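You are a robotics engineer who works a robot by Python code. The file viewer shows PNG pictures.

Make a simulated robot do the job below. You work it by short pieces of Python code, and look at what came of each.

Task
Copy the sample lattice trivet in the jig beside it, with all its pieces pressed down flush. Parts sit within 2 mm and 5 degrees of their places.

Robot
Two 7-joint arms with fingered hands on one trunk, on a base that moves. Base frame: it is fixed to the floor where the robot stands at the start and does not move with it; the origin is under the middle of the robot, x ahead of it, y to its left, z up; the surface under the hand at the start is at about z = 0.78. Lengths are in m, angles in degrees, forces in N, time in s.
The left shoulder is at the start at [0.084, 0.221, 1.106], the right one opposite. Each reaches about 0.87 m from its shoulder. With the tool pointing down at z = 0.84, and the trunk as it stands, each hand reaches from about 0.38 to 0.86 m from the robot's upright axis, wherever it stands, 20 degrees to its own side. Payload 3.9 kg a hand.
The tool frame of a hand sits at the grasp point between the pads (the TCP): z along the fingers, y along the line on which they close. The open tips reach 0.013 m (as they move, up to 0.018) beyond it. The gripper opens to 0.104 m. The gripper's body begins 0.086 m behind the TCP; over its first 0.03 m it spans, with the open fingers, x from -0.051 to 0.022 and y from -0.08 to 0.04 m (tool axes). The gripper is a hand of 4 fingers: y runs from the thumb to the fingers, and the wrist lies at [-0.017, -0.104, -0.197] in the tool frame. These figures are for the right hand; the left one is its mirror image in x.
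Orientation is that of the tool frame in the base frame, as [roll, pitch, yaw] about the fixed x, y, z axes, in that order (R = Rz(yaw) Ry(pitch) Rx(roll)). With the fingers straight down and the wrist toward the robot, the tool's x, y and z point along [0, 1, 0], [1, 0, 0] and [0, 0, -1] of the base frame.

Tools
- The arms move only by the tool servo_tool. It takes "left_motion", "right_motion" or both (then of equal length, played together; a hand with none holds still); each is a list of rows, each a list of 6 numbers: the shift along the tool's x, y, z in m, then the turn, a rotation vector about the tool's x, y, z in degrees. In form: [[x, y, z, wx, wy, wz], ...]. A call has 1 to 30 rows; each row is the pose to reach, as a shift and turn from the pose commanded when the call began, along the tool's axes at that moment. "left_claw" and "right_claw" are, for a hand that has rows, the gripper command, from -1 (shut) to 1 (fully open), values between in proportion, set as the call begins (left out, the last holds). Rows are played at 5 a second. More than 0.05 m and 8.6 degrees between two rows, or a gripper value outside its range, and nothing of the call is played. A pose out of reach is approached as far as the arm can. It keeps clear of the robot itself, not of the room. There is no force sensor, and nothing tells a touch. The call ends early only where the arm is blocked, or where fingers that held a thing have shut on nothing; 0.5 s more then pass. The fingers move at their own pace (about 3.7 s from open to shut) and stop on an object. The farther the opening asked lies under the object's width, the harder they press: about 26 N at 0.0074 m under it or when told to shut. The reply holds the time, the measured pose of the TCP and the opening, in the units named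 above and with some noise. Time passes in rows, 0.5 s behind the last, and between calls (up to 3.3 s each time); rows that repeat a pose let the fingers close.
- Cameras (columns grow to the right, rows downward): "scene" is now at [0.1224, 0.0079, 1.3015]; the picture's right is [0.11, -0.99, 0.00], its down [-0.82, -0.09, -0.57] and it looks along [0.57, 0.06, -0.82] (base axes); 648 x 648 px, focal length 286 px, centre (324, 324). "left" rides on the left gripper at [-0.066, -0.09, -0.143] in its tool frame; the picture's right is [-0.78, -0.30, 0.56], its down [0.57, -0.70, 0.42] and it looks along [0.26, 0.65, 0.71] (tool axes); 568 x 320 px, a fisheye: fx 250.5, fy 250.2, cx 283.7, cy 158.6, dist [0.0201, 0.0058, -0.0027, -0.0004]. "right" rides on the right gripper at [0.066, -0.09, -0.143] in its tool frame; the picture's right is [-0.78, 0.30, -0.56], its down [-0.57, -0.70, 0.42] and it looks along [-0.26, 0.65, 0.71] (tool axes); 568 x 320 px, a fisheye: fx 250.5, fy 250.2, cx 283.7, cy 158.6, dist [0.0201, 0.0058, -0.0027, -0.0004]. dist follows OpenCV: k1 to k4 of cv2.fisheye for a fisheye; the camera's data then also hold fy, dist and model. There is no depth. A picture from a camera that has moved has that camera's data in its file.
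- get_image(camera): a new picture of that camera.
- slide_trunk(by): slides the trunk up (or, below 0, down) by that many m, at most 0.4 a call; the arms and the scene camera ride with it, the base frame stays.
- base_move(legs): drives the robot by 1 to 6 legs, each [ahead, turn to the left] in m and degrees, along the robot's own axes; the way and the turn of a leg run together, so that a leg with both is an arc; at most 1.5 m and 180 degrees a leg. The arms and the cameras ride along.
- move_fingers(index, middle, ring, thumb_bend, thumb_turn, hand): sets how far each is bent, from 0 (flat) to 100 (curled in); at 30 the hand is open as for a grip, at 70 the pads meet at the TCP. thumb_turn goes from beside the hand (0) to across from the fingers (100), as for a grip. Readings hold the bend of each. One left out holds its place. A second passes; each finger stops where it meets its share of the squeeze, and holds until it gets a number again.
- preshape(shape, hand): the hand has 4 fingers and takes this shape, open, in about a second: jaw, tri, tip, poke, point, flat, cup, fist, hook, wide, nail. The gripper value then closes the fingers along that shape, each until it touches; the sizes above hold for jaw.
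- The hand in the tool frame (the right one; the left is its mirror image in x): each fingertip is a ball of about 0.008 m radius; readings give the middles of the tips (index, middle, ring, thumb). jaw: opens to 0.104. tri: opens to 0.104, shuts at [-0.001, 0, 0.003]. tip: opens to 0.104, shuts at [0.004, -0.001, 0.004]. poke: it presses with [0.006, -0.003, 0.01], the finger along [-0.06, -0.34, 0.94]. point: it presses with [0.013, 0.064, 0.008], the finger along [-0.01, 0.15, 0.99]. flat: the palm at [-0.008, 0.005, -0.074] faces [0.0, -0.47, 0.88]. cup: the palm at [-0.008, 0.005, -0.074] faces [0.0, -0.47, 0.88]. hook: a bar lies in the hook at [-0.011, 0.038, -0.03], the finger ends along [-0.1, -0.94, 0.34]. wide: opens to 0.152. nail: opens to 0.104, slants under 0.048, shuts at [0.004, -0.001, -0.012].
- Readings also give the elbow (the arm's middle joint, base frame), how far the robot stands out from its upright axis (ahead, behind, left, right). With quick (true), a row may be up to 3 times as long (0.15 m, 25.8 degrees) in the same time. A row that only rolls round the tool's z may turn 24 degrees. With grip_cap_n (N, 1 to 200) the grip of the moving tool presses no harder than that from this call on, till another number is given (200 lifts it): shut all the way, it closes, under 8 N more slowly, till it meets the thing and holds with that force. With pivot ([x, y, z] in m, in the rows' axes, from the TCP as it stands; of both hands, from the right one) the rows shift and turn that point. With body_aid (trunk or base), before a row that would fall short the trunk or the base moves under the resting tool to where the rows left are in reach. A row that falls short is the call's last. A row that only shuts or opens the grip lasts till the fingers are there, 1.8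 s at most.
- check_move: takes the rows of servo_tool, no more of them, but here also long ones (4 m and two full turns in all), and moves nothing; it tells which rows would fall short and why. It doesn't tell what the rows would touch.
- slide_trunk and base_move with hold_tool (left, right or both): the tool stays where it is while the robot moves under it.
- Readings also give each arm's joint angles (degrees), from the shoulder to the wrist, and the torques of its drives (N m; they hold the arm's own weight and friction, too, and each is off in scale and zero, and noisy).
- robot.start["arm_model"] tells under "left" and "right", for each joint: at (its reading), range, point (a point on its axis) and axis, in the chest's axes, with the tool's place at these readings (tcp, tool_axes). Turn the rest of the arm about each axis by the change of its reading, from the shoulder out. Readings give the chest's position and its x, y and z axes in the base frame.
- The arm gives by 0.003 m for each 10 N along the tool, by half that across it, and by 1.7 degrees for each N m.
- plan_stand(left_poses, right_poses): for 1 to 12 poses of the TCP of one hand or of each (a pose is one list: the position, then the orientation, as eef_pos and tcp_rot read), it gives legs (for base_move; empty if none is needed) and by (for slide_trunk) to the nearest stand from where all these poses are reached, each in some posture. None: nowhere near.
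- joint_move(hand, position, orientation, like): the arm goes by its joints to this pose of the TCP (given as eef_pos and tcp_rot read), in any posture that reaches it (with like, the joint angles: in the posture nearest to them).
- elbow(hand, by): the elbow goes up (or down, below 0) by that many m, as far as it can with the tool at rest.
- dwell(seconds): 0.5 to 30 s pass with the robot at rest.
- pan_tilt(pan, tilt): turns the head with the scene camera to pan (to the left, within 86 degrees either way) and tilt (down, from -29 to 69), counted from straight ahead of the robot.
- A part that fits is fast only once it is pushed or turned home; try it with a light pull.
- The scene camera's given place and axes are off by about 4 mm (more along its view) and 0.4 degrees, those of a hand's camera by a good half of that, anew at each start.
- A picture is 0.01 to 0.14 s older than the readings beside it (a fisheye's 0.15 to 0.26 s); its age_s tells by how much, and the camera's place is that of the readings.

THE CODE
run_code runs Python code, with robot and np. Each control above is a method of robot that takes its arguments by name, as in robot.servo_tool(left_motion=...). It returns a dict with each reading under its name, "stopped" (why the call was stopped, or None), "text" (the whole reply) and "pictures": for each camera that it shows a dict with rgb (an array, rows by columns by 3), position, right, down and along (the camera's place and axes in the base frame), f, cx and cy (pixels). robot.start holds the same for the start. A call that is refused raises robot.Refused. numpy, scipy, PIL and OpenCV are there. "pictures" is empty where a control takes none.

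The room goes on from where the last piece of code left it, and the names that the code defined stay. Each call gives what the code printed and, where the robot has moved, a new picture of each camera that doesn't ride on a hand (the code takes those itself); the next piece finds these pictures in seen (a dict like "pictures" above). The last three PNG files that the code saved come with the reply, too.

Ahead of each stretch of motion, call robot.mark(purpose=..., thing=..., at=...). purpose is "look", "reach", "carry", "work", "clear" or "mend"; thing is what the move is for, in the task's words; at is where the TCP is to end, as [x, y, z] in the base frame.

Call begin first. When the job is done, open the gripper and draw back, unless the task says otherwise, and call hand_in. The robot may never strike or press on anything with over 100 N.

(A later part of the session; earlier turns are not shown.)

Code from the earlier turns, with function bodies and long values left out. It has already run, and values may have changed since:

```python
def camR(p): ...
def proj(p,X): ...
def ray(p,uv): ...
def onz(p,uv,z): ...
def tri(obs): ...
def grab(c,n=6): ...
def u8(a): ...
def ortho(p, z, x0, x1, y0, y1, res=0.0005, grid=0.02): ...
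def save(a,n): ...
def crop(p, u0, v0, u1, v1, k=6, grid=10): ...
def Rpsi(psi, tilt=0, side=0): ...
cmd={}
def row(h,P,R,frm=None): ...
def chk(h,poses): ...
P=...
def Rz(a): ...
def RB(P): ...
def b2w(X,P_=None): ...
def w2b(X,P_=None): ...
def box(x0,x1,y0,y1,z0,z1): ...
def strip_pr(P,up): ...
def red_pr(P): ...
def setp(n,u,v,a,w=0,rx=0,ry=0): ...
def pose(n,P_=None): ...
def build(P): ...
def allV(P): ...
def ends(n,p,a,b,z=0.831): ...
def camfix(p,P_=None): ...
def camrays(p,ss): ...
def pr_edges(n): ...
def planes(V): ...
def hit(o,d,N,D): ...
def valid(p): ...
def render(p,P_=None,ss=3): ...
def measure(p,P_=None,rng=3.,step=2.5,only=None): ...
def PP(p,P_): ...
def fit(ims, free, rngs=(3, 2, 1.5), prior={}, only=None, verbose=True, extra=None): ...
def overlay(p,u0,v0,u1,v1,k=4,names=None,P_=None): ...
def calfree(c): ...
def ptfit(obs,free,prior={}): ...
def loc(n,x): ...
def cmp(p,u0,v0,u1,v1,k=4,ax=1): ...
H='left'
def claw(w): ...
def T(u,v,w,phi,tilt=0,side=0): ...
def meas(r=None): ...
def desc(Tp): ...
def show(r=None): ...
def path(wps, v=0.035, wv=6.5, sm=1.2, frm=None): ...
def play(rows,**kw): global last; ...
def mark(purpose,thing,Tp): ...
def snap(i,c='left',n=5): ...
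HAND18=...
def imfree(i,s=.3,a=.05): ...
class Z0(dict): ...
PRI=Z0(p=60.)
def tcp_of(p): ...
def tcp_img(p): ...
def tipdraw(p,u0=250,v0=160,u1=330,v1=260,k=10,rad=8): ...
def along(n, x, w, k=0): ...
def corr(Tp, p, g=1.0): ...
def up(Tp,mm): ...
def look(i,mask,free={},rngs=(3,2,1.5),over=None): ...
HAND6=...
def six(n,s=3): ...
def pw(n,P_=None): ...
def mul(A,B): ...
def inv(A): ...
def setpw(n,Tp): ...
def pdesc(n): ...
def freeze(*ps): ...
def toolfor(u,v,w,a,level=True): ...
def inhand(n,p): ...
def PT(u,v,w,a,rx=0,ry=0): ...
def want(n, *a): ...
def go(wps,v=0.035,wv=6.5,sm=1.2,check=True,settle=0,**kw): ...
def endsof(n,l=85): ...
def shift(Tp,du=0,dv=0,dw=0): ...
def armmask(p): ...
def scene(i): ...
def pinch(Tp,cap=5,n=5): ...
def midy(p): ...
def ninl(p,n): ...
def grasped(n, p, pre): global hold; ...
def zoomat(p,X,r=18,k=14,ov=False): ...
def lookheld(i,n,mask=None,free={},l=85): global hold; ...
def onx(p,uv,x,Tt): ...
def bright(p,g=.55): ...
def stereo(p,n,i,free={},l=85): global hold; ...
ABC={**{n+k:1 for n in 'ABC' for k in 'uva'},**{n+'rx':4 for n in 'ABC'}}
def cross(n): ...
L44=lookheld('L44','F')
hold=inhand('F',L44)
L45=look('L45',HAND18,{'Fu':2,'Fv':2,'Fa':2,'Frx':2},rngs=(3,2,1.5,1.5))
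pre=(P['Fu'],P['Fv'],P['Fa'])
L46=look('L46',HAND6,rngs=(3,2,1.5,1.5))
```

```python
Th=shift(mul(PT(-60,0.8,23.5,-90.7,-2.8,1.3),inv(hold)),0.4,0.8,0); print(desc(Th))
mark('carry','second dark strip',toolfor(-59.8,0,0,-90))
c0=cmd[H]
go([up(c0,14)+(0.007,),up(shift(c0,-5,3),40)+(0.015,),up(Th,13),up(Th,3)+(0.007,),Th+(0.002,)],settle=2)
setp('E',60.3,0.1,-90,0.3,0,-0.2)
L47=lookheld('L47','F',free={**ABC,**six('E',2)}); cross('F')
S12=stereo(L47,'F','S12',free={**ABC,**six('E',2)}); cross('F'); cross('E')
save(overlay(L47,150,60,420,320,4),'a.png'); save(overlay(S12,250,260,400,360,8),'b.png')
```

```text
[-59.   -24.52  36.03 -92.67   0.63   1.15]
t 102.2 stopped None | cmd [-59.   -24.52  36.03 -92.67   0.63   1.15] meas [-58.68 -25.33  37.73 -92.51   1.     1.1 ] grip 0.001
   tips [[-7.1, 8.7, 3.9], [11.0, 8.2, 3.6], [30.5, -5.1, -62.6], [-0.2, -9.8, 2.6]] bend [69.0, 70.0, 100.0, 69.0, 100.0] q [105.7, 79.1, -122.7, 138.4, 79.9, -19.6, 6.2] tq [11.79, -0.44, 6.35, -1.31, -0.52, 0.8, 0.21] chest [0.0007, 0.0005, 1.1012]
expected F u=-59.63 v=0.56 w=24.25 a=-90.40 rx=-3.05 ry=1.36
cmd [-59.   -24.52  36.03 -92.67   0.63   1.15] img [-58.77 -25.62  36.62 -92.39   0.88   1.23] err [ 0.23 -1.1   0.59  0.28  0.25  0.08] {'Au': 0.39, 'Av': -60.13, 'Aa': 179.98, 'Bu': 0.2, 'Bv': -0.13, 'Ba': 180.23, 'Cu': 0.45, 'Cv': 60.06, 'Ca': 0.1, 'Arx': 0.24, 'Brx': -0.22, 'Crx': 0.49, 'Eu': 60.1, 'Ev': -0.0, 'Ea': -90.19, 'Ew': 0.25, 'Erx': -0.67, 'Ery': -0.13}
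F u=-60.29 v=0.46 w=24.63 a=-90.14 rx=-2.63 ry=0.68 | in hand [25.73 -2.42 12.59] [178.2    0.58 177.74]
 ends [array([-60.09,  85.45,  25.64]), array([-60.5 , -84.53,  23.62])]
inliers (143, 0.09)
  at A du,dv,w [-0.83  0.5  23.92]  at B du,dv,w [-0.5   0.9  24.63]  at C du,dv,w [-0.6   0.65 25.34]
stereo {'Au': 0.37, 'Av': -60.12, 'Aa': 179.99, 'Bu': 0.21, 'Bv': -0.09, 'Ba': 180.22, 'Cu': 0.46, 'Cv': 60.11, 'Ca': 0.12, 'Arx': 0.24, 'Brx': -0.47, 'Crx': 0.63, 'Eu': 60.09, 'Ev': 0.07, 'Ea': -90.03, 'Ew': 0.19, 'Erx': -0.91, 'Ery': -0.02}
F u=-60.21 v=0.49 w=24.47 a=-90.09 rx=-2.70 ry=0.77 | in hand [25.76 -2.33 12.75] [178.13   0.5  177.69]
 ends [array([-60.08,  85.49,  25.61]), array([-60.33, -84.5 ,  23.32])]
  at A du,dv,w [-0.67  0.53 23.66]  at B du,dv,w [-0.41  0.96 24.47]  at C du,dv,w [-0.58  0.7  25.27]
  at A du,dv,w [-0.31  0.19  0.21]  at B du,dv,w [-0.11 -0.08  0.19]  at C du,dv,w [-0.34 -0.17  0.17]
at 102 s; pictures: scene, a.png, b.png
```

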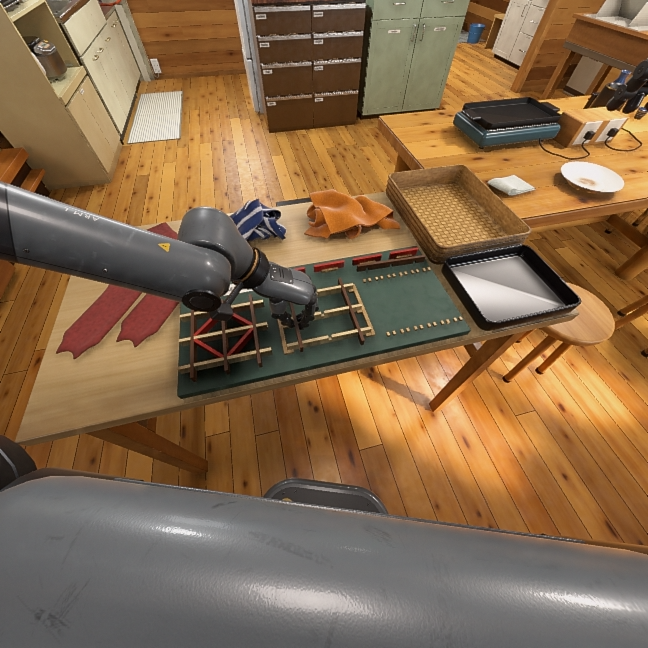

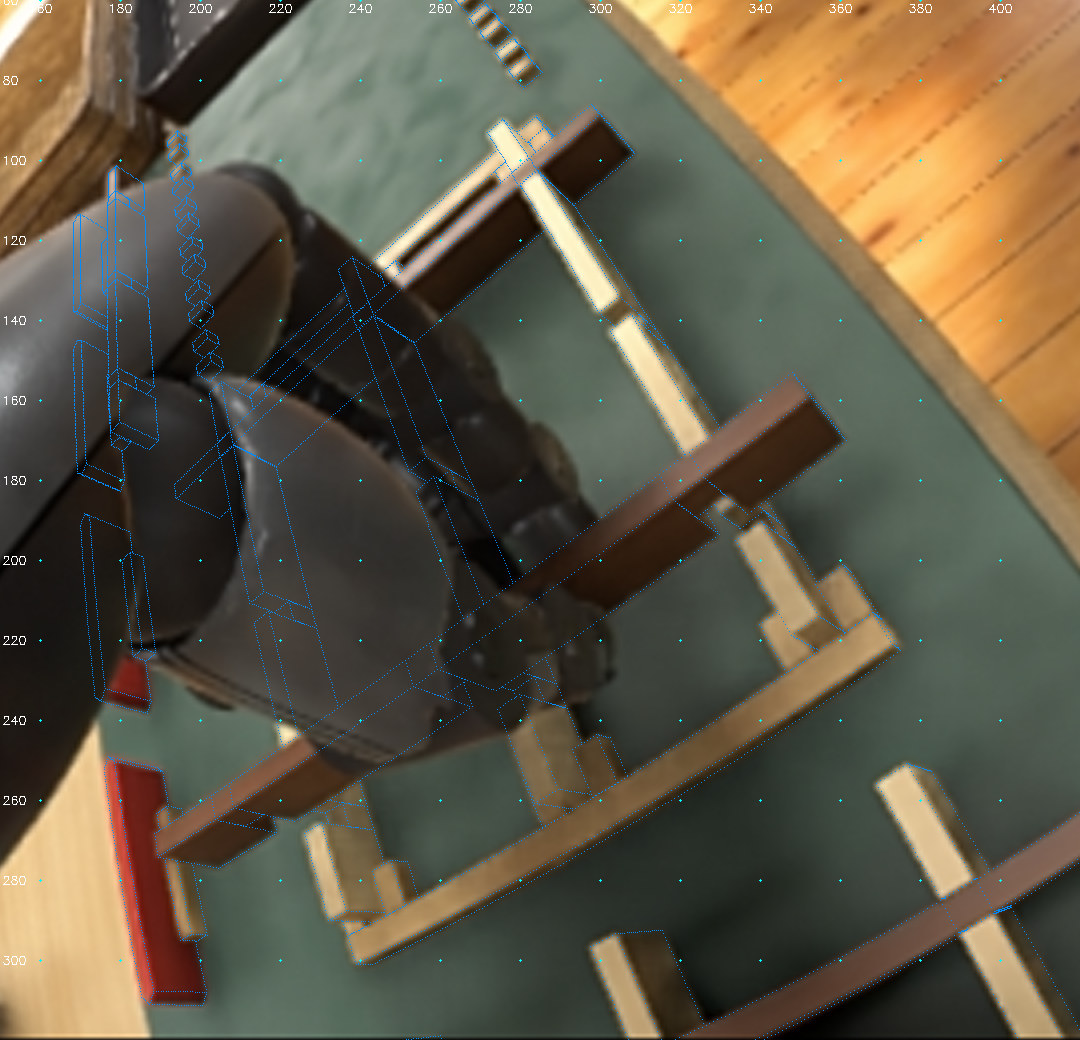

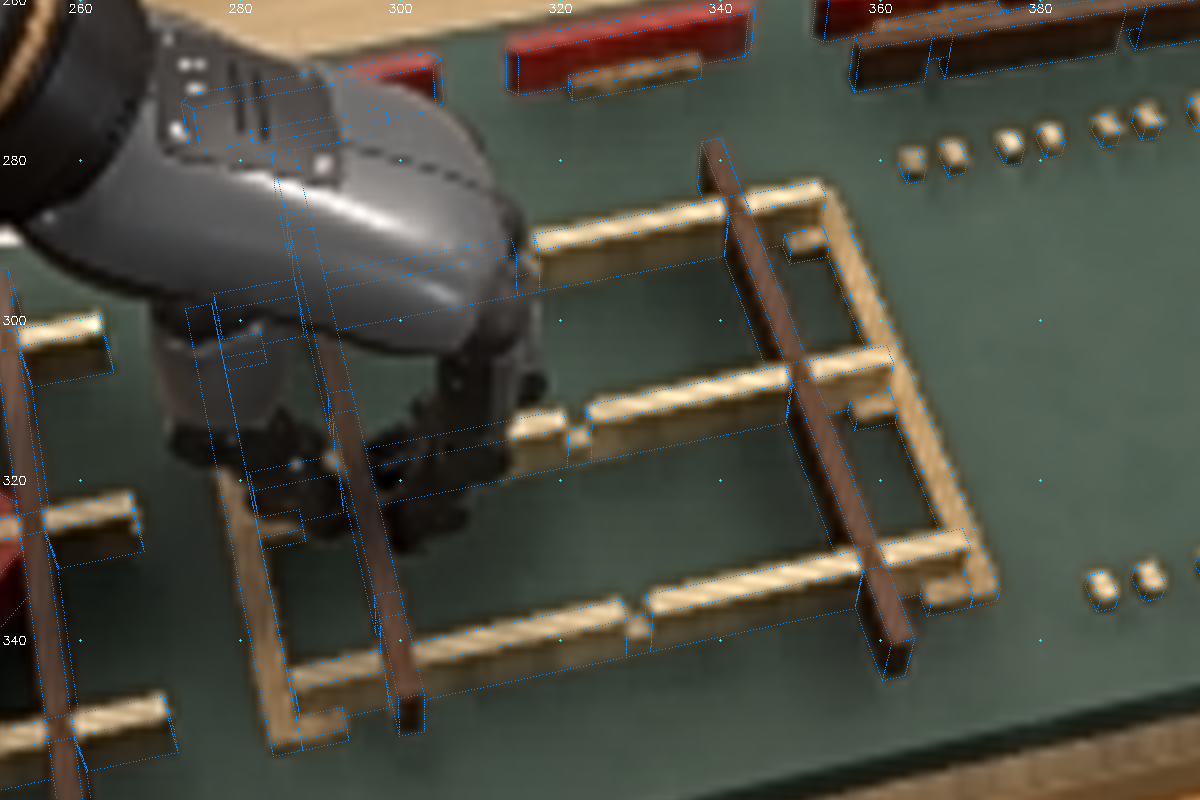

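```python
for n in 'ABC': P[n+'rx']=0
setp('E',60.2,0.05,-90.03)
Ta=want('F',-59.9,0.5,18.9,-90.05,-2.7,-0.3)
go([Ta+(0.002,)],sm=.7,wv=1.2,settle=2)
L48=lookheld('L48','F'); S13=stereo(L48,'F','S13'); cross('F')
save(np.hstack([zoomat(dict(L48,rgb=bright(L48,.45)['rgb']),X,22,14) for X in ((-60,-60,16),(-60,60,16))]),'a.png')
```

```text
t 103.5 stopped None | cmd [-58.67 -24.29  30.93 -92.65   0.59   0.08] meas [-58.69 -23.94  33.93 -92.53   0.6    0.1 ] grip 0.001
   tips [[-7.1, 8.7, 3.9], [11.0, 8.2, 3.6], [30.5, -5.1, -62.6], [-0.2, -9.8, 2.6]] bend [69.0, 70.0, 100.0, 69.0, 100.0] q [105.4, 78.5, -122.7, 137.5, 83.3, -18.8, 3.5] tq [11.94, -1.18, 6.09, -1.56, -0.54, 0.8, 0.27] chest [0.0008, 0.0005, 1.1012]
expected F u=-60.62 v=0.74 w=19.31 a=-90.12 rx=-2.44 ry=-0.31
cmd [-58.67 -24.29  30.93 -92.65   0.59   0.08] img [-59.16 -25.1   31.84 -92.43   0.56   0.19] err [-0.49 -0.81  0.91  0.22 -0.03  0.11] {}
F u=-60.46 v=0.78 w=19.09 a=-90.12 rx=-2.46 ry=-0.29 | in hand [25.76 -2.27 12.86] [178.09   0.51 177.69]
 ends [array([-60.28,  85.78,  18.66]), array([-60.64, -84.22,  19.52])]
inliers (133, 0.09)
stereo {}
F u=-60.52 v=0.75 w=19.21 a=-90.16 rx=-2.39 ry=-0.36 | in hand [25.73 -2.33 12.74] [178.16   0.58 177.74]
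 ends [array([-60.28,  85.75,  18.67]), array([-60.76, -84.25,  19.75])]
  at A du,dv,w [-1.07  0.85 19.59]  at B du,dv,w [-0.73  1.06 19.21]  at C du,dv,w [-0.81  0.76 18.83]
at 104 s; pictures: scene, a.png
```

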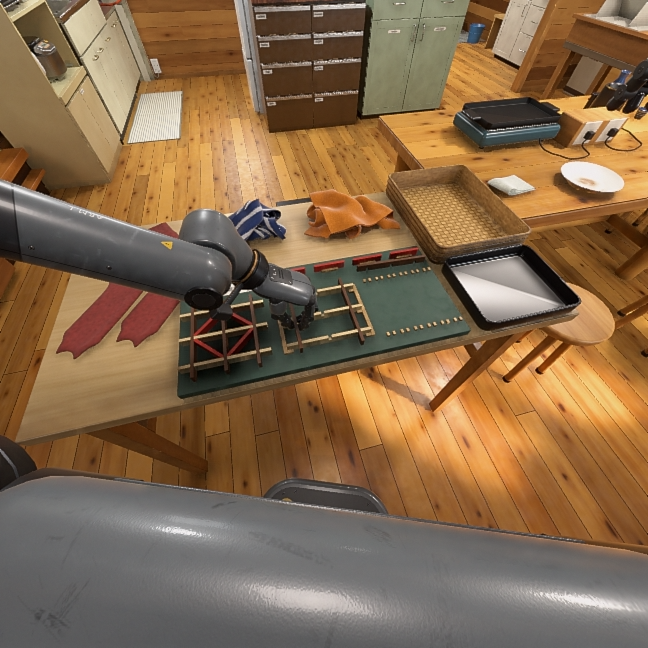

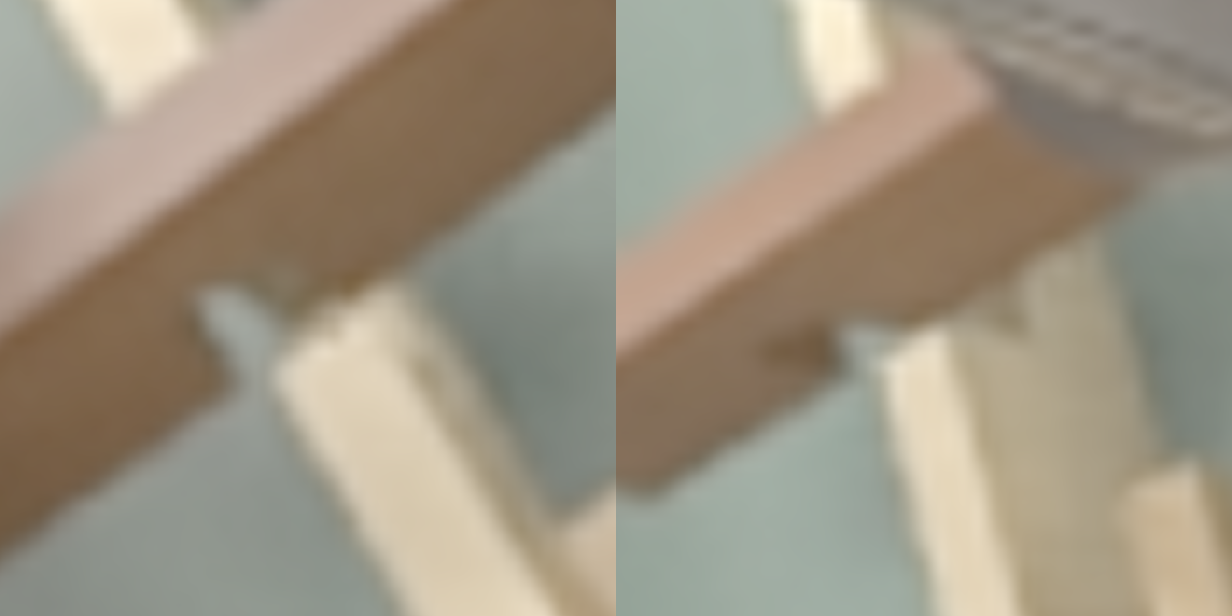

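```python
c0=cmd[H]
go([shift(c0,0.5,0,-1.2)+(0.001,),shift(c0,1.1,0,-2.4)+(0.0005,),shift(c0,1.1,0,-4.0)+(0.001,)],sm=.5,settle=1)
L49=lookheld('L49','F',free=ABC); S14=stereo(L49,'F','S14',free=ABC); cross('F')
def zz(p,u): save(np.hstack([zoomat(dict(p,rgb=bright(p,.45)['rgb']),X,22,14) for X in ((u,-60,16),(u,60,16))]),'a.png')
zz(L49,-60)
```

```text
t 105.3 stopped None | cmd [-57.57 -24.29  26.93 -92.65   0.59   0.08] meas [-58.19 -24.87  28.73 -92.53   0.6    0.1 ] grip 0.001
   tips [[-7.1, 8.7, 3.9], [11.0, 8.2, 3.6], [30.5, -5.1, -62.6], [-0.2, -9.8, 2.6]] bend [69.0, 70.0, 100.0, 69.0, 100.0] q [104.5, 77.9, -122.7, 137.2, 81.2, -18.3, 5.0] tq [12.04, 0.14, 6.19, -1.0, -0.49, 0.8, 0.26] chest [0.0008, 0.0005, 1.1012]
expected F u=-59.20 v=1.04 w=14.91 a=-90.19 rx=-2.44 ry=-0.34
cmd [-57.57 -24.29  26.93 -92.65   0.59   0.08] img [-57.78 -24.77  27.45 -92.45   0.59   0.22] err [-0.21 -0.48  0.52  0.2   0.    0.14] {'Au': 0.38, 'Av': -60.26, 'Aa': 179.95, 'Bu': 0.38, 'Bv': -0.12, 'Ba': 180.27, 'Cu': 0.48, 'Cv': 60.15, 'Ca': 0.13, 'Arx': 0.69, 'Brx': 0.25, 'Crx': 0.24}
F u=-59.27 v=1.13 w=14.84 a=-89.97 rx=-2.78 ry=-0.07 | in hand [25.77 -2.46 12.73] [177.8    0.32 177.52]
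 ends [array([-59.32,  86.13,  14.73]), array([-59.22, -83.87,  14.94])]
inliers (133, 0.08)
stereo {'Au': 0.34, 'Av': -60.24, 'Aa': 179.96, 'Bu': 0.35, 'Bv': -0.15, 'Ba': 180.19, 'Cu': 0.44, 'Cv': 60.18, 'Ca': 0.05, 'Arx': 0.66, 'Brx': -0.06, 'Crx': 0.68}
F u=-59.34 v=1.11 w=14.94 a=-90.02 rx=-2.76 ry=-0.14 | in hand [25.74 -2.53 12.62] [177.82   0.39 177.57]
 ends [array([-59.31,  86.11,  14.73]), array([-59.36, -83.89,  15.16])]
  at A du,dv,w [ 0.31  1.14 15.09]  at B du,dv,w [ 0.31  1.48 14.94]  at C du,dv,w [ 0.24  1.15 14.79]
at 105 s; pictures: scene, a.png
```

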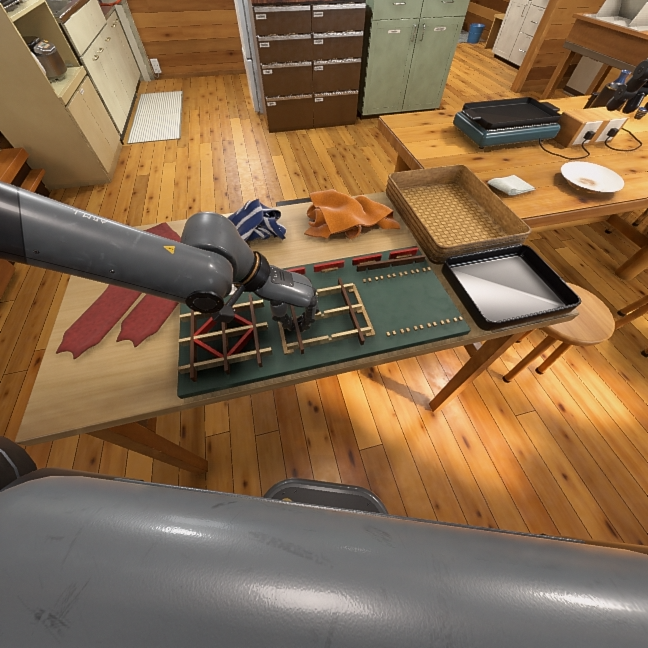

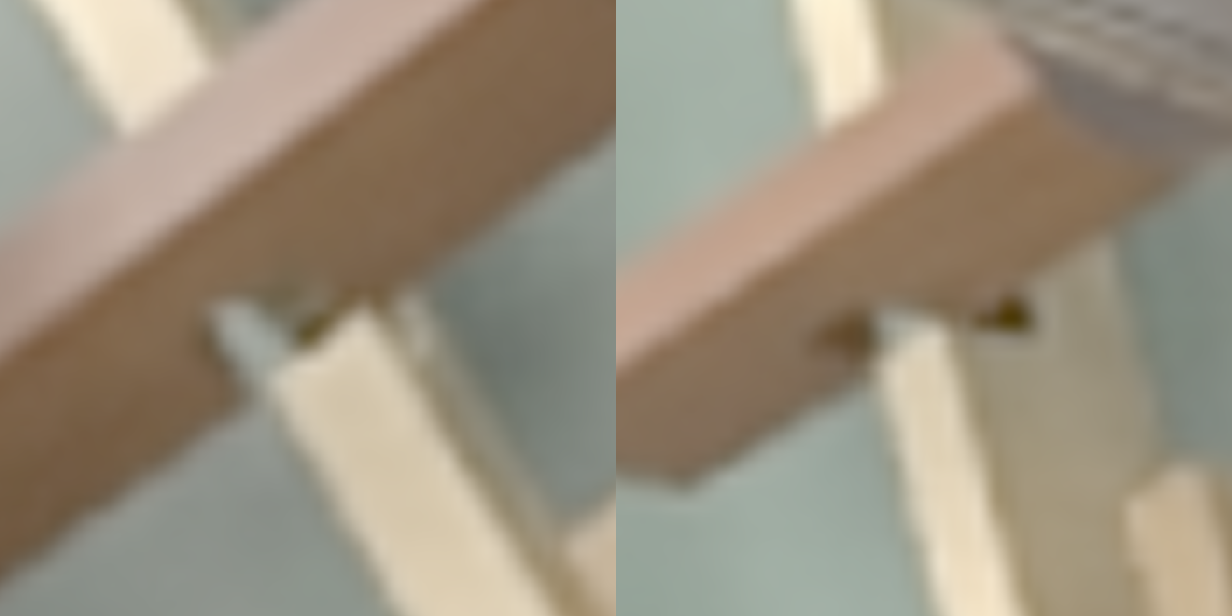

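```python
Ta=want('F',-59.6,0.15,10.0,-90.02,-1.3,-0.6)
go([Ta+(0.0018,)],sm=.7,wv=1.2,settle=2)
L50=lookheld('L50','F',free=ABC); S15=stereo(L50,'F','S15',free=ABC); cross('F'); zz(L50,-60)
```

```text
t 106.8 stopped None | cmd [-58.14 -25.16  22.23 -92.64  -0.89  -0.3 ] meas [-57.97 -25.71  23.03 -92.43  -1.1   -0.3 ] grip 0.001
   tips [[-7.1, 8.7, 3.9], [11.0, 8.2, 3.6], [30.5, -5.1, -62.6], [-0.2, -9.8, 2.6]] bend [69.0, 70.0, 100.0, 69.0, 100.0] q [103.0, 78.3, -122.9, 137.0, 80.2, -16.3, 4.6] tq [11.9, 0.03, 6.4, -1.25, -0.48, 0.85, 0.28] chest [0.0007, 0.0006, 1.1012]
expected F u=-58.79 v=-0.50 w=9.88 a=-89.94 rx=-1.16 ry=-0.68
cmd [-58.14 -25.16  22.23 -92.64  -0.89  -0.3 ] img [-57.53 -26.43  22.65 -92.42  -1.04  -0.22] err [ 0.61 -1.27  0.42  0.22 -0.15  0.08] {'Au': 0.4, 'Av': -60.38, 'Aa': 180.0, 'Bu': 0.45, 'Bv': -0.21, 'Ba': 180.31, 'Cu': 0.5, 'Cv': 60.17, 'Ca': 0.13, 'Arx': -0.54, 'Brx': -0.02, 'Crx': 2.05}
F u=-58.98 v=-0.68 w=10.22 a=-90.22 rx=-0.67 ry=-0.86 | in hand [25.72 -2.75 12.29] [178.3    0.59 177.79]
 ends [array([-58.65,  84.31,   8.94]), array([-59.31, -85.67,  11.49])]
inliers (122, 0.08)
stereo {'Au': 0.36, 'Av': -60.34, 'Aa': 179.99, 'Bu': 0.41, 'Bv': -0.35, 'Ba': 180.05, 'Cu': 0.49, 'Cv': 60.24, 'Ca': -0.02, 'Arx': -0.74, 'Brx': -1.11, 'Crx': 2.9}
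F u=-59.01 v=-0.69 w=10.28 a=-90.26 rx=-0.65 ry=-0.90 | in hand [25.71 -2.79 12.21] [178.33   0.65 177.82]
 ends [array([-58.63,  84.3 ,   8.94]), array([-59.4 , -85.67,  11.62])]
  at A du,dv,w [ 0.35 -0.2  11.23]  at B du,dv,w [ 0.57 -0.08 10.28]  at C du,dv,w [ 0.77 -0.48  9.34]
at 107 s; pictures: scene, a.png
```

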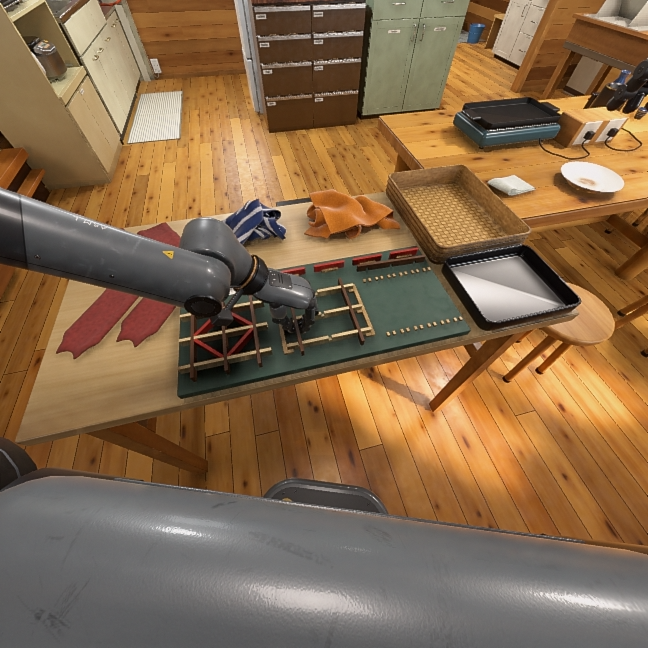

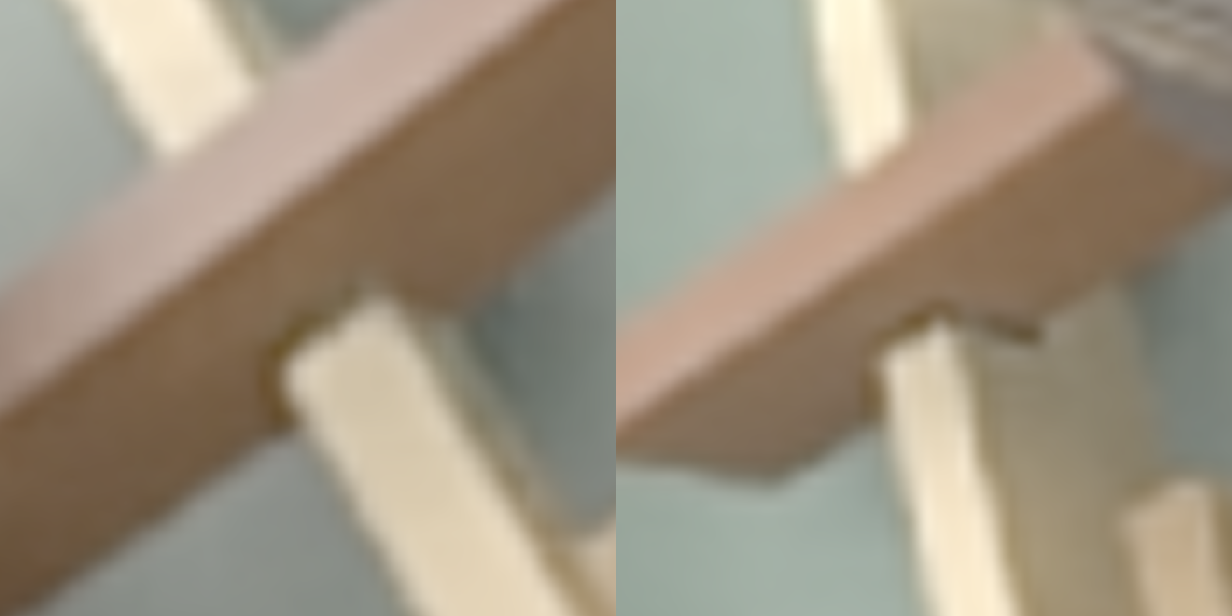

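```python
c0=cmd[H]
mark('work','second dark strip',shift(c0,-0.5,0.3,-10))
go([shift(c0,-0.5,0.3,-1.0)+(0.0004,),shift(c0,-0.5,0.3,-2.8)+(0.001,)],sm=.5,settle=1)
L51=lookheld('L51','F',free=ABC); S16=stereo(L51,'F','S16',free=ABC); cross('F'); zz(L51,-60)
```

```text
t 108.4 stopped None | cmd [-58.64 -24.86  19.43 -92.64  -0.89  -0.3 ] meas [-59.76 -25.36  21.13 -92.43  -1.    -0.4 ] grip 0.001
   tips [[-7.1, 8.7, 3.9], [11.0, 8.2, 3.6], [30.5, -5.1, -62.6], [-0.2, -9.8, 2.6]] bend [69.0, 70.0, 100.0, 69.0, 100.0] q [102.7, 78.4, -123.0, 136.8, 80.2, -16.1, 4.2] tq [12.61, 0.02, 6.12, -1.24, -0.43, 0.9, 0.24] chest [0.0008, 0.0005, 1.1012]
expected F u=-59.77 v=-0.45 w=8.12 a=-90.32 rx=-0.66 ry=-0.90
cmd [-58.64 -24.86  19.43 -92.64  -0.89  -0.3 ] img [-58.33 -26.09  20.52 -92.44  -1.02  -0.24] err [ 0.31 -1.23  1.09  0.2  -0.13  0.06] {'Au': 0.37, 'Av': -60.37, 'Aa': 180.0, 'Bu': 0.43, 'Bv': -0.26, 'Ba': 179.93, 'Cu': 0.4, 'Cv': 60.4, 'Ca': 0.04, 'Arx': 0.75, 'Brx': -0.75, 'Crx': 1.58}
F u=-60.34 v=-0.52 w=8.99 a=-90.57 rx=-0.46 ry=-1.48 | in hand [25.51 -3.3  11.37] [178.53   1.21 178.11]
 ends [array([-59.5 ,  84.45,   6.79]), array([-61.19, -85.48,  11.19])]
inliers (128, 0.11)
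stereo {'Au': 0.29, 'Av': -60.32, 'Aa': 180.01, 'Bu': 0.42, 'Bv': -0.09, 'Ba': 180.07, 'Cu': 0.34, 'Cv': 60.43, 'Ca': 0.03, 'Arx': 0.64, 'Brx': -0.22, 'Crx': 1.69}
F u=-60.27 v=-0.51 w=8.85 a=-90.51 rx=-0.48 ry=-1.40 | in hand [25.51 -3.23 11.49] [178.51   1.13 178.06]
 ends [array([-59.51,  84.46,   6.78]), array([-61.03, -85.48,  10.93])]
  at A du,dv,w [-1.1  -0.28 10.32]  at B du,dv,w [-0.69 -0.31  8.85]  at C du,dv,w [-0.07 -0.71  7.39]
at 108 s; pictures: scene, a.png
```

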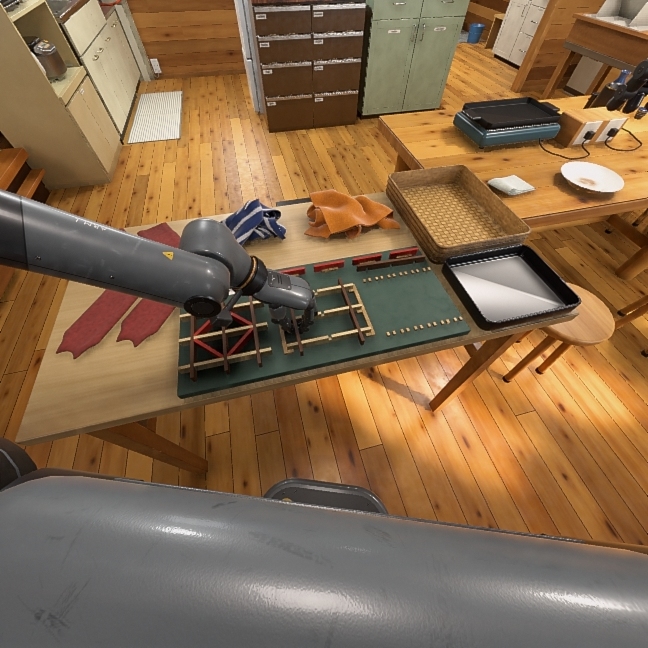

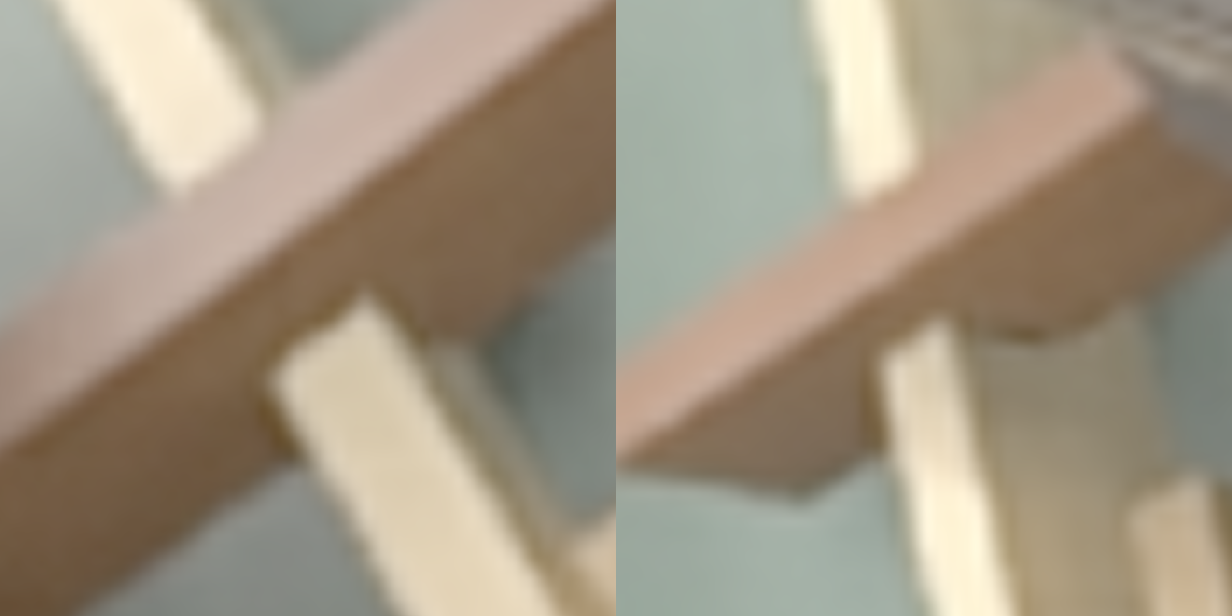

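```python
c0=cmd[H]
go([shift(c0,0.45,0.3,0)+(0.0004,),shift(c0,0.45,0.3,-0.6)+(0.001,)],sm=.5,settle=1)
L52=lookheld('L52','F',free=ABC); S17=stereo(L52,'F','S17',free=ABC); cross('F'); zz(L52,-60)
```

```text
t 109.4 stopped None | cmd [-58.19 -24.56  18.83 -92.64  -0.89  -0.3 ] meas [-58.11 -24.37  20.33 -92.43  -1.    -0.4 ] grip 0.001
   tips [[-7.1, 8.7, 3.9], [11.0, 8.2, 3.6], [30.5, -5.1, -62.6], [-0.2, -9.8, 2.6]] bend [69.0, 70.0, 100.0, 69.0, 100.0] q [102.4, 78.2, -123.0, 136.7, 79.7, -16.0, 4.5] tq [12.49, -0.48, 6.1, -1.08, -0.41, 0.88, 0.16] chest [0.0008, 0.0005, 1.1012]
expected F u=-60.16 v=-0.38 w=7.70 a=-90.52 rx=-0.45 ry=-1.34
cmd [-58.19 -24.56  18.83 -92.64  -0.89  -0.3 ] img [-58.23 -25.96  19.38 -92.43  -1.04  -0.18] err [-0.04 -1.4   0.55  0.21 -0.15  0.12] {'Au': 0.44, 'Av': -60.27, 'Aa': 179.98, 'Bu': 0.4, 'Bv': -0.09, 'Ba': 180.08, 'Cu': 0.39, 'Cv': 60.51, 'Ca': 0.12, 'Arx': 0.54, 'Brx': -0.1, 'Crx': 1.35}
F u=-59.98 v=-0.32 w=7.39 a=-90.31 rx=-0.50 ry=-1.23 | in hand [25.58 -3.05 11.86] [178.47   1.   177.86]
 ends [array([-59.51,  84.66,   5.57]), array([-60.44, -85.3 ,   9.2 ])]
inliers (132, 0.09)
stereo {'Au': 0.34, 'Av': -60.25, 'Aa': 179.98, 'Bu': 0.18, 'Bv': -0.07, 'Ba': 180.18, 'Cu': 0.37, 'Cv': 60.5, 'Ca': 0.05, 'Arx': 0.52, 'Brx': -0.3, 'Crx': 1.65}
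F u=-60.05 v=-0.33 w=7.50 a=-90.36 rx=-0.46 ry=-1.29 | in hand [25.55 -3.12 11.72] [178.51   1.08 177.91]
 ends [array([-59.52,  84.64,   5.59]), array([-60.59, -85.31,   9.42])]
  at A du,dv,w [-0.77 -0.17  8.85]  at B du,dv,w [-0.23 -0.03  7.5 ]  at C du,dv,w [-0.05 -0.62  6.15]
at 109 s; pictures: scene, a.png
```

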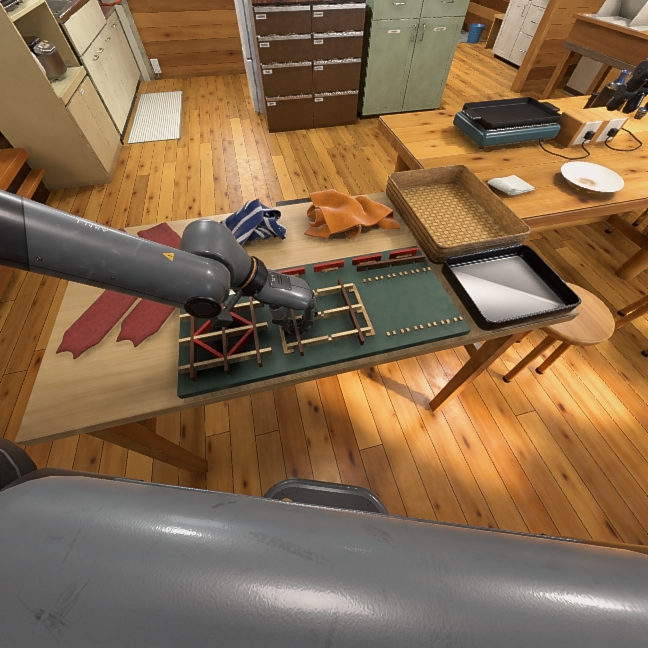

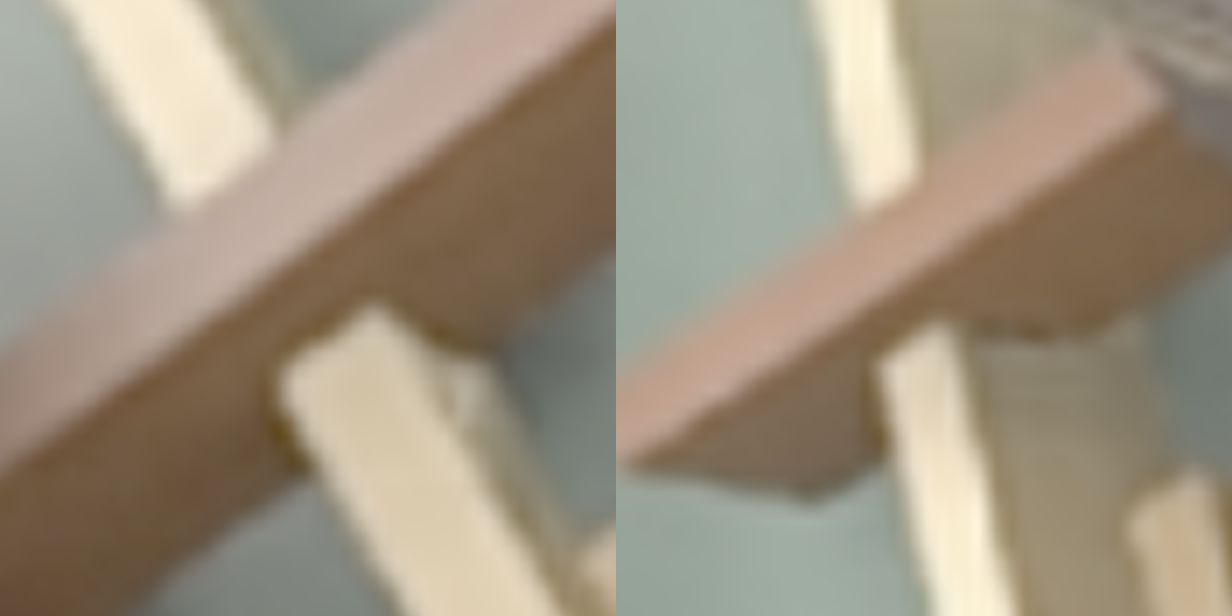

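```python
Ta=want('F',P['Fu']+0.2,-0.1,0.6,P['Fa']+0.1,P['Frx'],-0.3)
go([Ta+(0.002,)],sm=.6,settle=1)
L53=lookheld('L53','F',free=ABC); S18=stereo(L53,'F','S18',free=ABC); cross('F'); zz(L53,-60)
```

```text
t 110.7 stopped None | cmd [-57.95 -24.51  11.5  -92.56  -0.85   0.68] meas [-59.18 -24.4   13.03 -92.44  -0.8    0.7 ] grip 0.0009
   tips [[-6.6, 8.1, 4.4], [11.0, 8.2, 3.6], [30.5, -5.1, -62.6], [-0.2, -9.8, 2.6]] bend [70.0, 70.0, 100.0, 69.0, 100.0] q [99.5, 78.0, -122.1, 136.7, 71.4, -16.3, 10.2] tq [11.09, -0.04, 6.21, -0.69, -0.53, 0.78, 0.22] chest [0.0006, 0.0005, 1.1012]
expected F u=-59.90 v=-0.27 w=0.97 a=-90.29 rx=-0.75 ry=-0.31
cmd [-57.95 -24.51  11.5  -92.56  -0.85   0.68] img [-57.99 -26.2   12.43 -92.41  -0.7    0.8 ] err [-0.04 -1.69  0.93  0.15  0.15  0.12] {'Au': 0.49, 'Av': -60.44, 'Aa': 180.02, 'Bu': 0.28, 'Bv': -0.15, 'Ba': 180.29, 'Cu': 0.48, 'Cv': 60.42, 'Ca': 0.07, 'Arx': 0.45, 'Brx': -0.5, 'Crx': 1.61}
F u=-59.27 v=-0.20 w=-0.42 a=-89.86 rx=-1.05 ry=0.44 | in hand [25.75 -2.53 13.18] [178.22   0.32 177.46]
 ends [array([-59.48,  84.8 ,   0.24]), array([-59.07, -85.2 ,  -1.07])]
inliers (120, 0.07)
stereo {'Au': 0.46, 'Av': -60.43, 'Aa': 180.03, 'Bu': 0.31, 'Bv': -0.17, 'Ba': 180.21, 'Cu': 0.43, 'Cv': 60.41, 'Ca': 0.02, 'Arx': 0.47, 'Brx': -0.79, 'Crx': 1.77}
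F u=-59.53 v=-0.28 w=0.00 a=-90.03 rx=-0.95 ry=0.18 | in hand [25.66 -2.77 12.75] [178.32   0.58 177.62]
 ends [array([-59.48,  84.72,   0.27]), array([-59.57, -85.28,  -0.27])]
  at A du,dv,w [-0.01  0.19 -0.19]  at B du,dv,w [0.16 0.11 0.  ]  at C du,dv,w [ 0.08 -0.65  0.19]
at 111 s; pictures: scene, a.png
```

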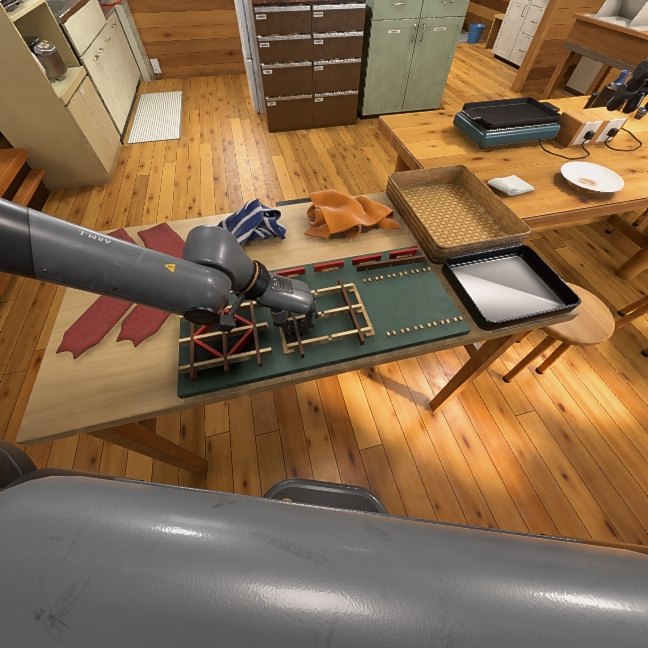

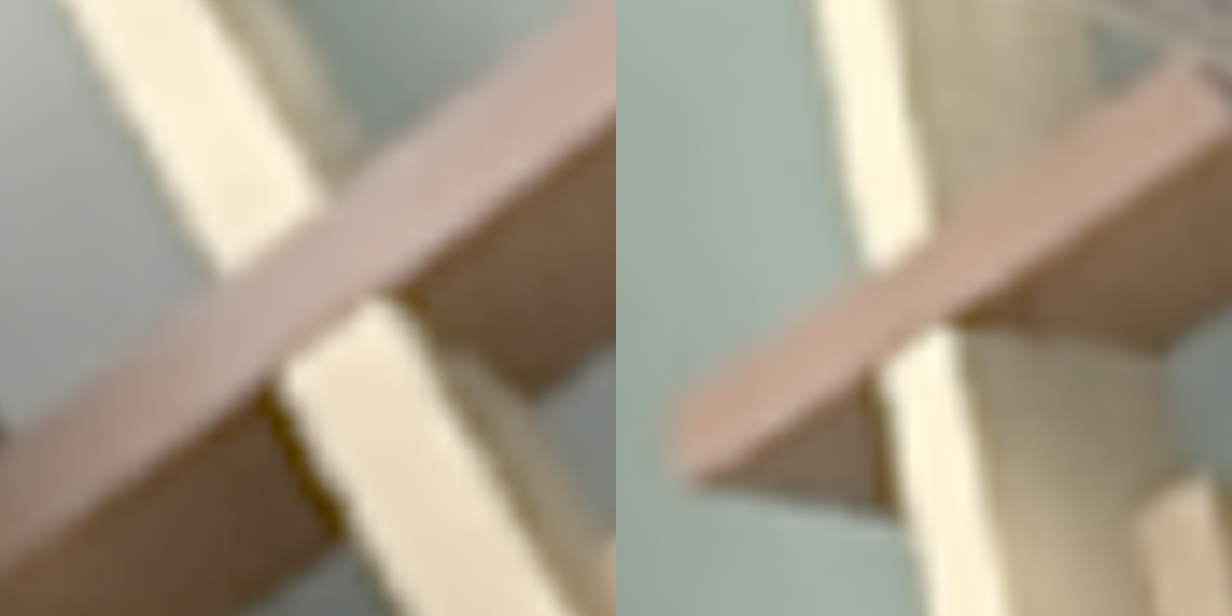

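```python
from scipy.spatial import cKDTree
def cloud(names):
    out=[];lab=[]
    for n,V in build(P):
        if not any(n.startswith(x) for x in names): continue
        m=len(V)//2
        for i in range(m):
            a,b=V[i],V[(i+1)%m]; h=V[m+i]-V[i]
            for s in np.linspace(0,1,int(np.linalg.norm(h))+2):
                q=np.linspace(a,b,int(np.linalg.norm(a-b)/.7)+2)+s*h; out.append(q); lab+=[n]*len(q)
            for s in (.3,.6,.9):
                q=np.linspace(a,b,int(np.linalg.norm(a-b)/.7)+2)+h; q=q*(1-s)+s*V[m:].mean(0); out.append(q); lab+=[n]*len(q)
    return cKDTree(np.vstack(out)),np.array(lab)
def handpts(b,bt=None):
    bt=bt or b; o={}
    def seg(a,c,r): return np.c_[np.linspace(a,c,10),np.full(10,r)]
    def disc(c,hw,r): return np.array([[c[0]+x,c[1]+r*np.cos(t),c[2]+r*np.sin(t),0] for x in np.linspace(-hw,hw,7) for t in np.linspace(0,6.28,24)])
    o['idx']=np.vstack([seg((-7.6,b,3.9),(-8,b+9.5,-6),7.2),disc((-8,b+9.5,-6),7.5,7.5),seg((-12,b+3.5,11.8),(-3,b+3.5,11.8),.5)])
    o['mid']=np.vstack([seg((11,b,3.9),(11,b+14.5,-5),7.2),disc((11,b+14.5,-5),7.5,7.5),seg((6.5,b+2,11.8),(15.5,b+2,11.8),.5)])
    o['th']=np.vstack([seg((0,-bt,2.8),(0,-bt-10,-13),7.8),disc((0,-bt-10,-13),8,9),seg((-5,-bt-4,10.5),(5,-bt-4,10.5),.5)])
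    return o
def clear(Tp,b,cl,bt=None):
    s=''
    for k,q in handpts(b,bt).items():
        X=w2b(Tp[0]+q[:,:3]@Tp[1].T/1000); d,i=cl[0].query(X); d=d-q[:,3]; j=d.argmin(); s+=' %s %.1f(%s) mat %.1f;'%(k,d[j],cl[1][i[j]],(X[:,2]-q[:,3]).min())
    return s
cl=cloud(['R','H','G'])
for a,b in [((202.5,106.5,17,-2.1,-10),14.5),((202.5,106.5,16,-2.1,-12),14.5),((202.5,107.5,17,-2.1,-10),14.5),((202.5,106.5,16,-2.1,-10),9.3),((202.5,100,15.5,-2.1,-8),9.3),((194,100,15.5,-2.1,-8),9.3),((184,100,15.5,-2.1,-8),9.3),((184,100,15.5,-2.1,-8),15),((203,100,13,-2.1,-3),14.5),((203,101.5,13,-2.1,-3),14.5),((229.5,96.5,13.3,-2.1,-5),14.5),((226,97,13.3,-2.1,-5),14.5)]:
    print(a,b,clear(T(*a),b,cl))
```

```text
(202.5, 106.5, 17, -2.1, -10) 14.5  idx 0.7(R4) mat 8.0; mid 2.8(R4) mat 7.7; th 7.2(G11) mat 2.9;
(202.5, 106.5, 16, -2.1, -12) 14.5  idx 0.7(R4) mat 7.7; mid 2.8(R4) mat 7.4; th 6.2(G11) mat 1.4;
(202.5, 107.5, 17, -2.1, -10) 14.5  idx -0.1(R4) mat 8.0; mid 3.0(R3) mat 7.7; th 7.9(G11) mat 2.9;
(202.5, 106.5, 16, -2.1, -10) 9.3  idx 3.8(R4) mat 6.1; mid 2.7(R3) mat 5.8; th 10.8(G11) mat 2.8;
(202.5, 100, 15.5, -2.1, -8) 9.3  idx 8.2(R4) mat 5.1; mid 5.7(R3) mat 4.9; th 6.0(G11) mat 2.8;
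(194, 100, 15.5, -2.1, -8) 9.3  idx 8.5(R4) mat 5.1; mid 3.0(R3) mat 4.9; th 5.5(G11) mat 2.8;
(184, 100, 15.5, -2.1, -8) 9.3  idx 9.8(R4) mat 5.1; mid 3.0(R3) mat 4.9; th 5.7(G11) mat 2.8;
(184, 100, 15.5, -2.1, -8) 15  idx 6.1(R4) mat 5.9; mid 0.1(R3) mat 5.7; th 1.0(G11) mat 2.0;
(203, 100, 13, -2.1, -3) 14.5  idx 1.5(R4) mat 1.7; mid 1.4(R4) mat 1.6; th 0.8(G11) mat 1.0;
(203, 101.5, 13, -2.1, -3) 14.5  idx 0.4(R4) mat 1.7; mid 1.6(R4) mat 1.6; th 1.9(G11) mat 1.0;
(229.5, 96.5, 13.3, -2.1, -5) 14.5  idx 5.3(R4) mat 2.6; mid 0.1(R4) mat 2.5; th -0.3(G11) mat 0.7;
(226, 97, 13.3, -2.1, -5) 14.5  idx 4.9(R4) mat 2.6; mid -0.3(R4) mat 2.5; th -2.0(G11) mat 0.7;
at 111 s; pictures: none, as the robot has not moved
```

```python
for n in 'ABC': P[n+'rx']=0
setp('A',0.4,-60.15,180.03); setp('B',0.35,-0.1,180.15); setp('C',0.43,60.05,0.05); setp('F',-59.55,-0.2,-90.03)
c0=cmd[H]
mark('clear','second dark strip',up(c0,30))
play([[0,0,0,0,0,0]],left_claw=claw(13))
Tc=T(203.7,106.7,15.5,-2.1,-11)
mark('reach','third dark strip',Tc)
go([up(c0,32)+(0.015,),up(Tc,32),up(Tc,18)+(0.008,),up(Tc,16)+(0.002,)],settle=1)
L54=look('L54',HAND18,{n+k:1 for n in ('D','R3','R4') for k in 'uva'},rngs=(3,2,1.5,1.5,1.5))
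save(overlay(L54,150,100,420,320,5),'a.png')
```

```text
t 112.0 stopped None | cmd [-57.95 -24.51  11.5  -92.56  -0.85   0.68] meas [-59.22 -24.49  12.93 -92.44  -0.8    0.7 ] grip 0.0138
   tips [[-7.5, 14.4, 3.4], [10.8, 14.0, 4.7], [29.3, -7.2, -55.2], [-0.3, -17.4, 3.1]] bend [65.0, 65.0, 96.0, 64.0, 100.0] q [99.4, 78.0, -122.1, 136.7, 71.4, -16.3, 10.2] tq [11.36, -1.1, 5.89, -1.34, -0.48, 0.64, 0.22] chest [0.0007, 0.0004, 1.1012]
t 116.8 stopped None | cmd [203.7 106.7  31.5  -2.1 -11.   -0. ] meas [203.28 106.14  30.13  -2.35 -10.9    0.1 ] grip 0.013
   tips [[-7.5, 14.4, 3.4], [10.8, 14.0, 4.7], [30.4, -7.4, -54.0], [-0.6, -15.2, 3.1]] bend [65.0, 65.0, 95.0, 64.0, 100.0] q [86.0, 14.0, -93.7, 76.4, 42.0, -81.1, 110.6] tq [17.75, 2.83, 6.96, -1.47, -1.01, -0.26, 0.3] chest [-0.0005, -0.0002, 1.0998]
n [690] med |r| before 0.26 after 0.12
n [708] med |r| before 0.12 after 0.11
n [704] med |r| before 0.11 after 0.11
n [706] med |r| before 0.11 after 0.11
n [707] med |r| before 0.11 after 0.11
L54_x=-0.44(0.31) L54_y=0.37(0.36) L54_z=0.76(0.24) L54_a=-0.04(0.11) L54_b=-0.01(0.09) L54_c=0.01(0.05) Du=196.79(0.22) Dv=109.79(0.15) Da=-2.25(0.14) R3u=144.96(1.00) R3v=134.94(1.00) R3a=-0.05(1.00) R4u=239.29(0.28) R4v=135.04(0.20) R4a=-0.04(0.40)
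cmd [203.7 106.7  31.5  -2.1 -11.   -0. ] cam [203.72 105.49  31.2   -2.28 -10.96   0.12] img [203.1  106.06  30.86  -2.3  -10.99   0.1 ]
at 117 s; pictures: scene, a.png
```

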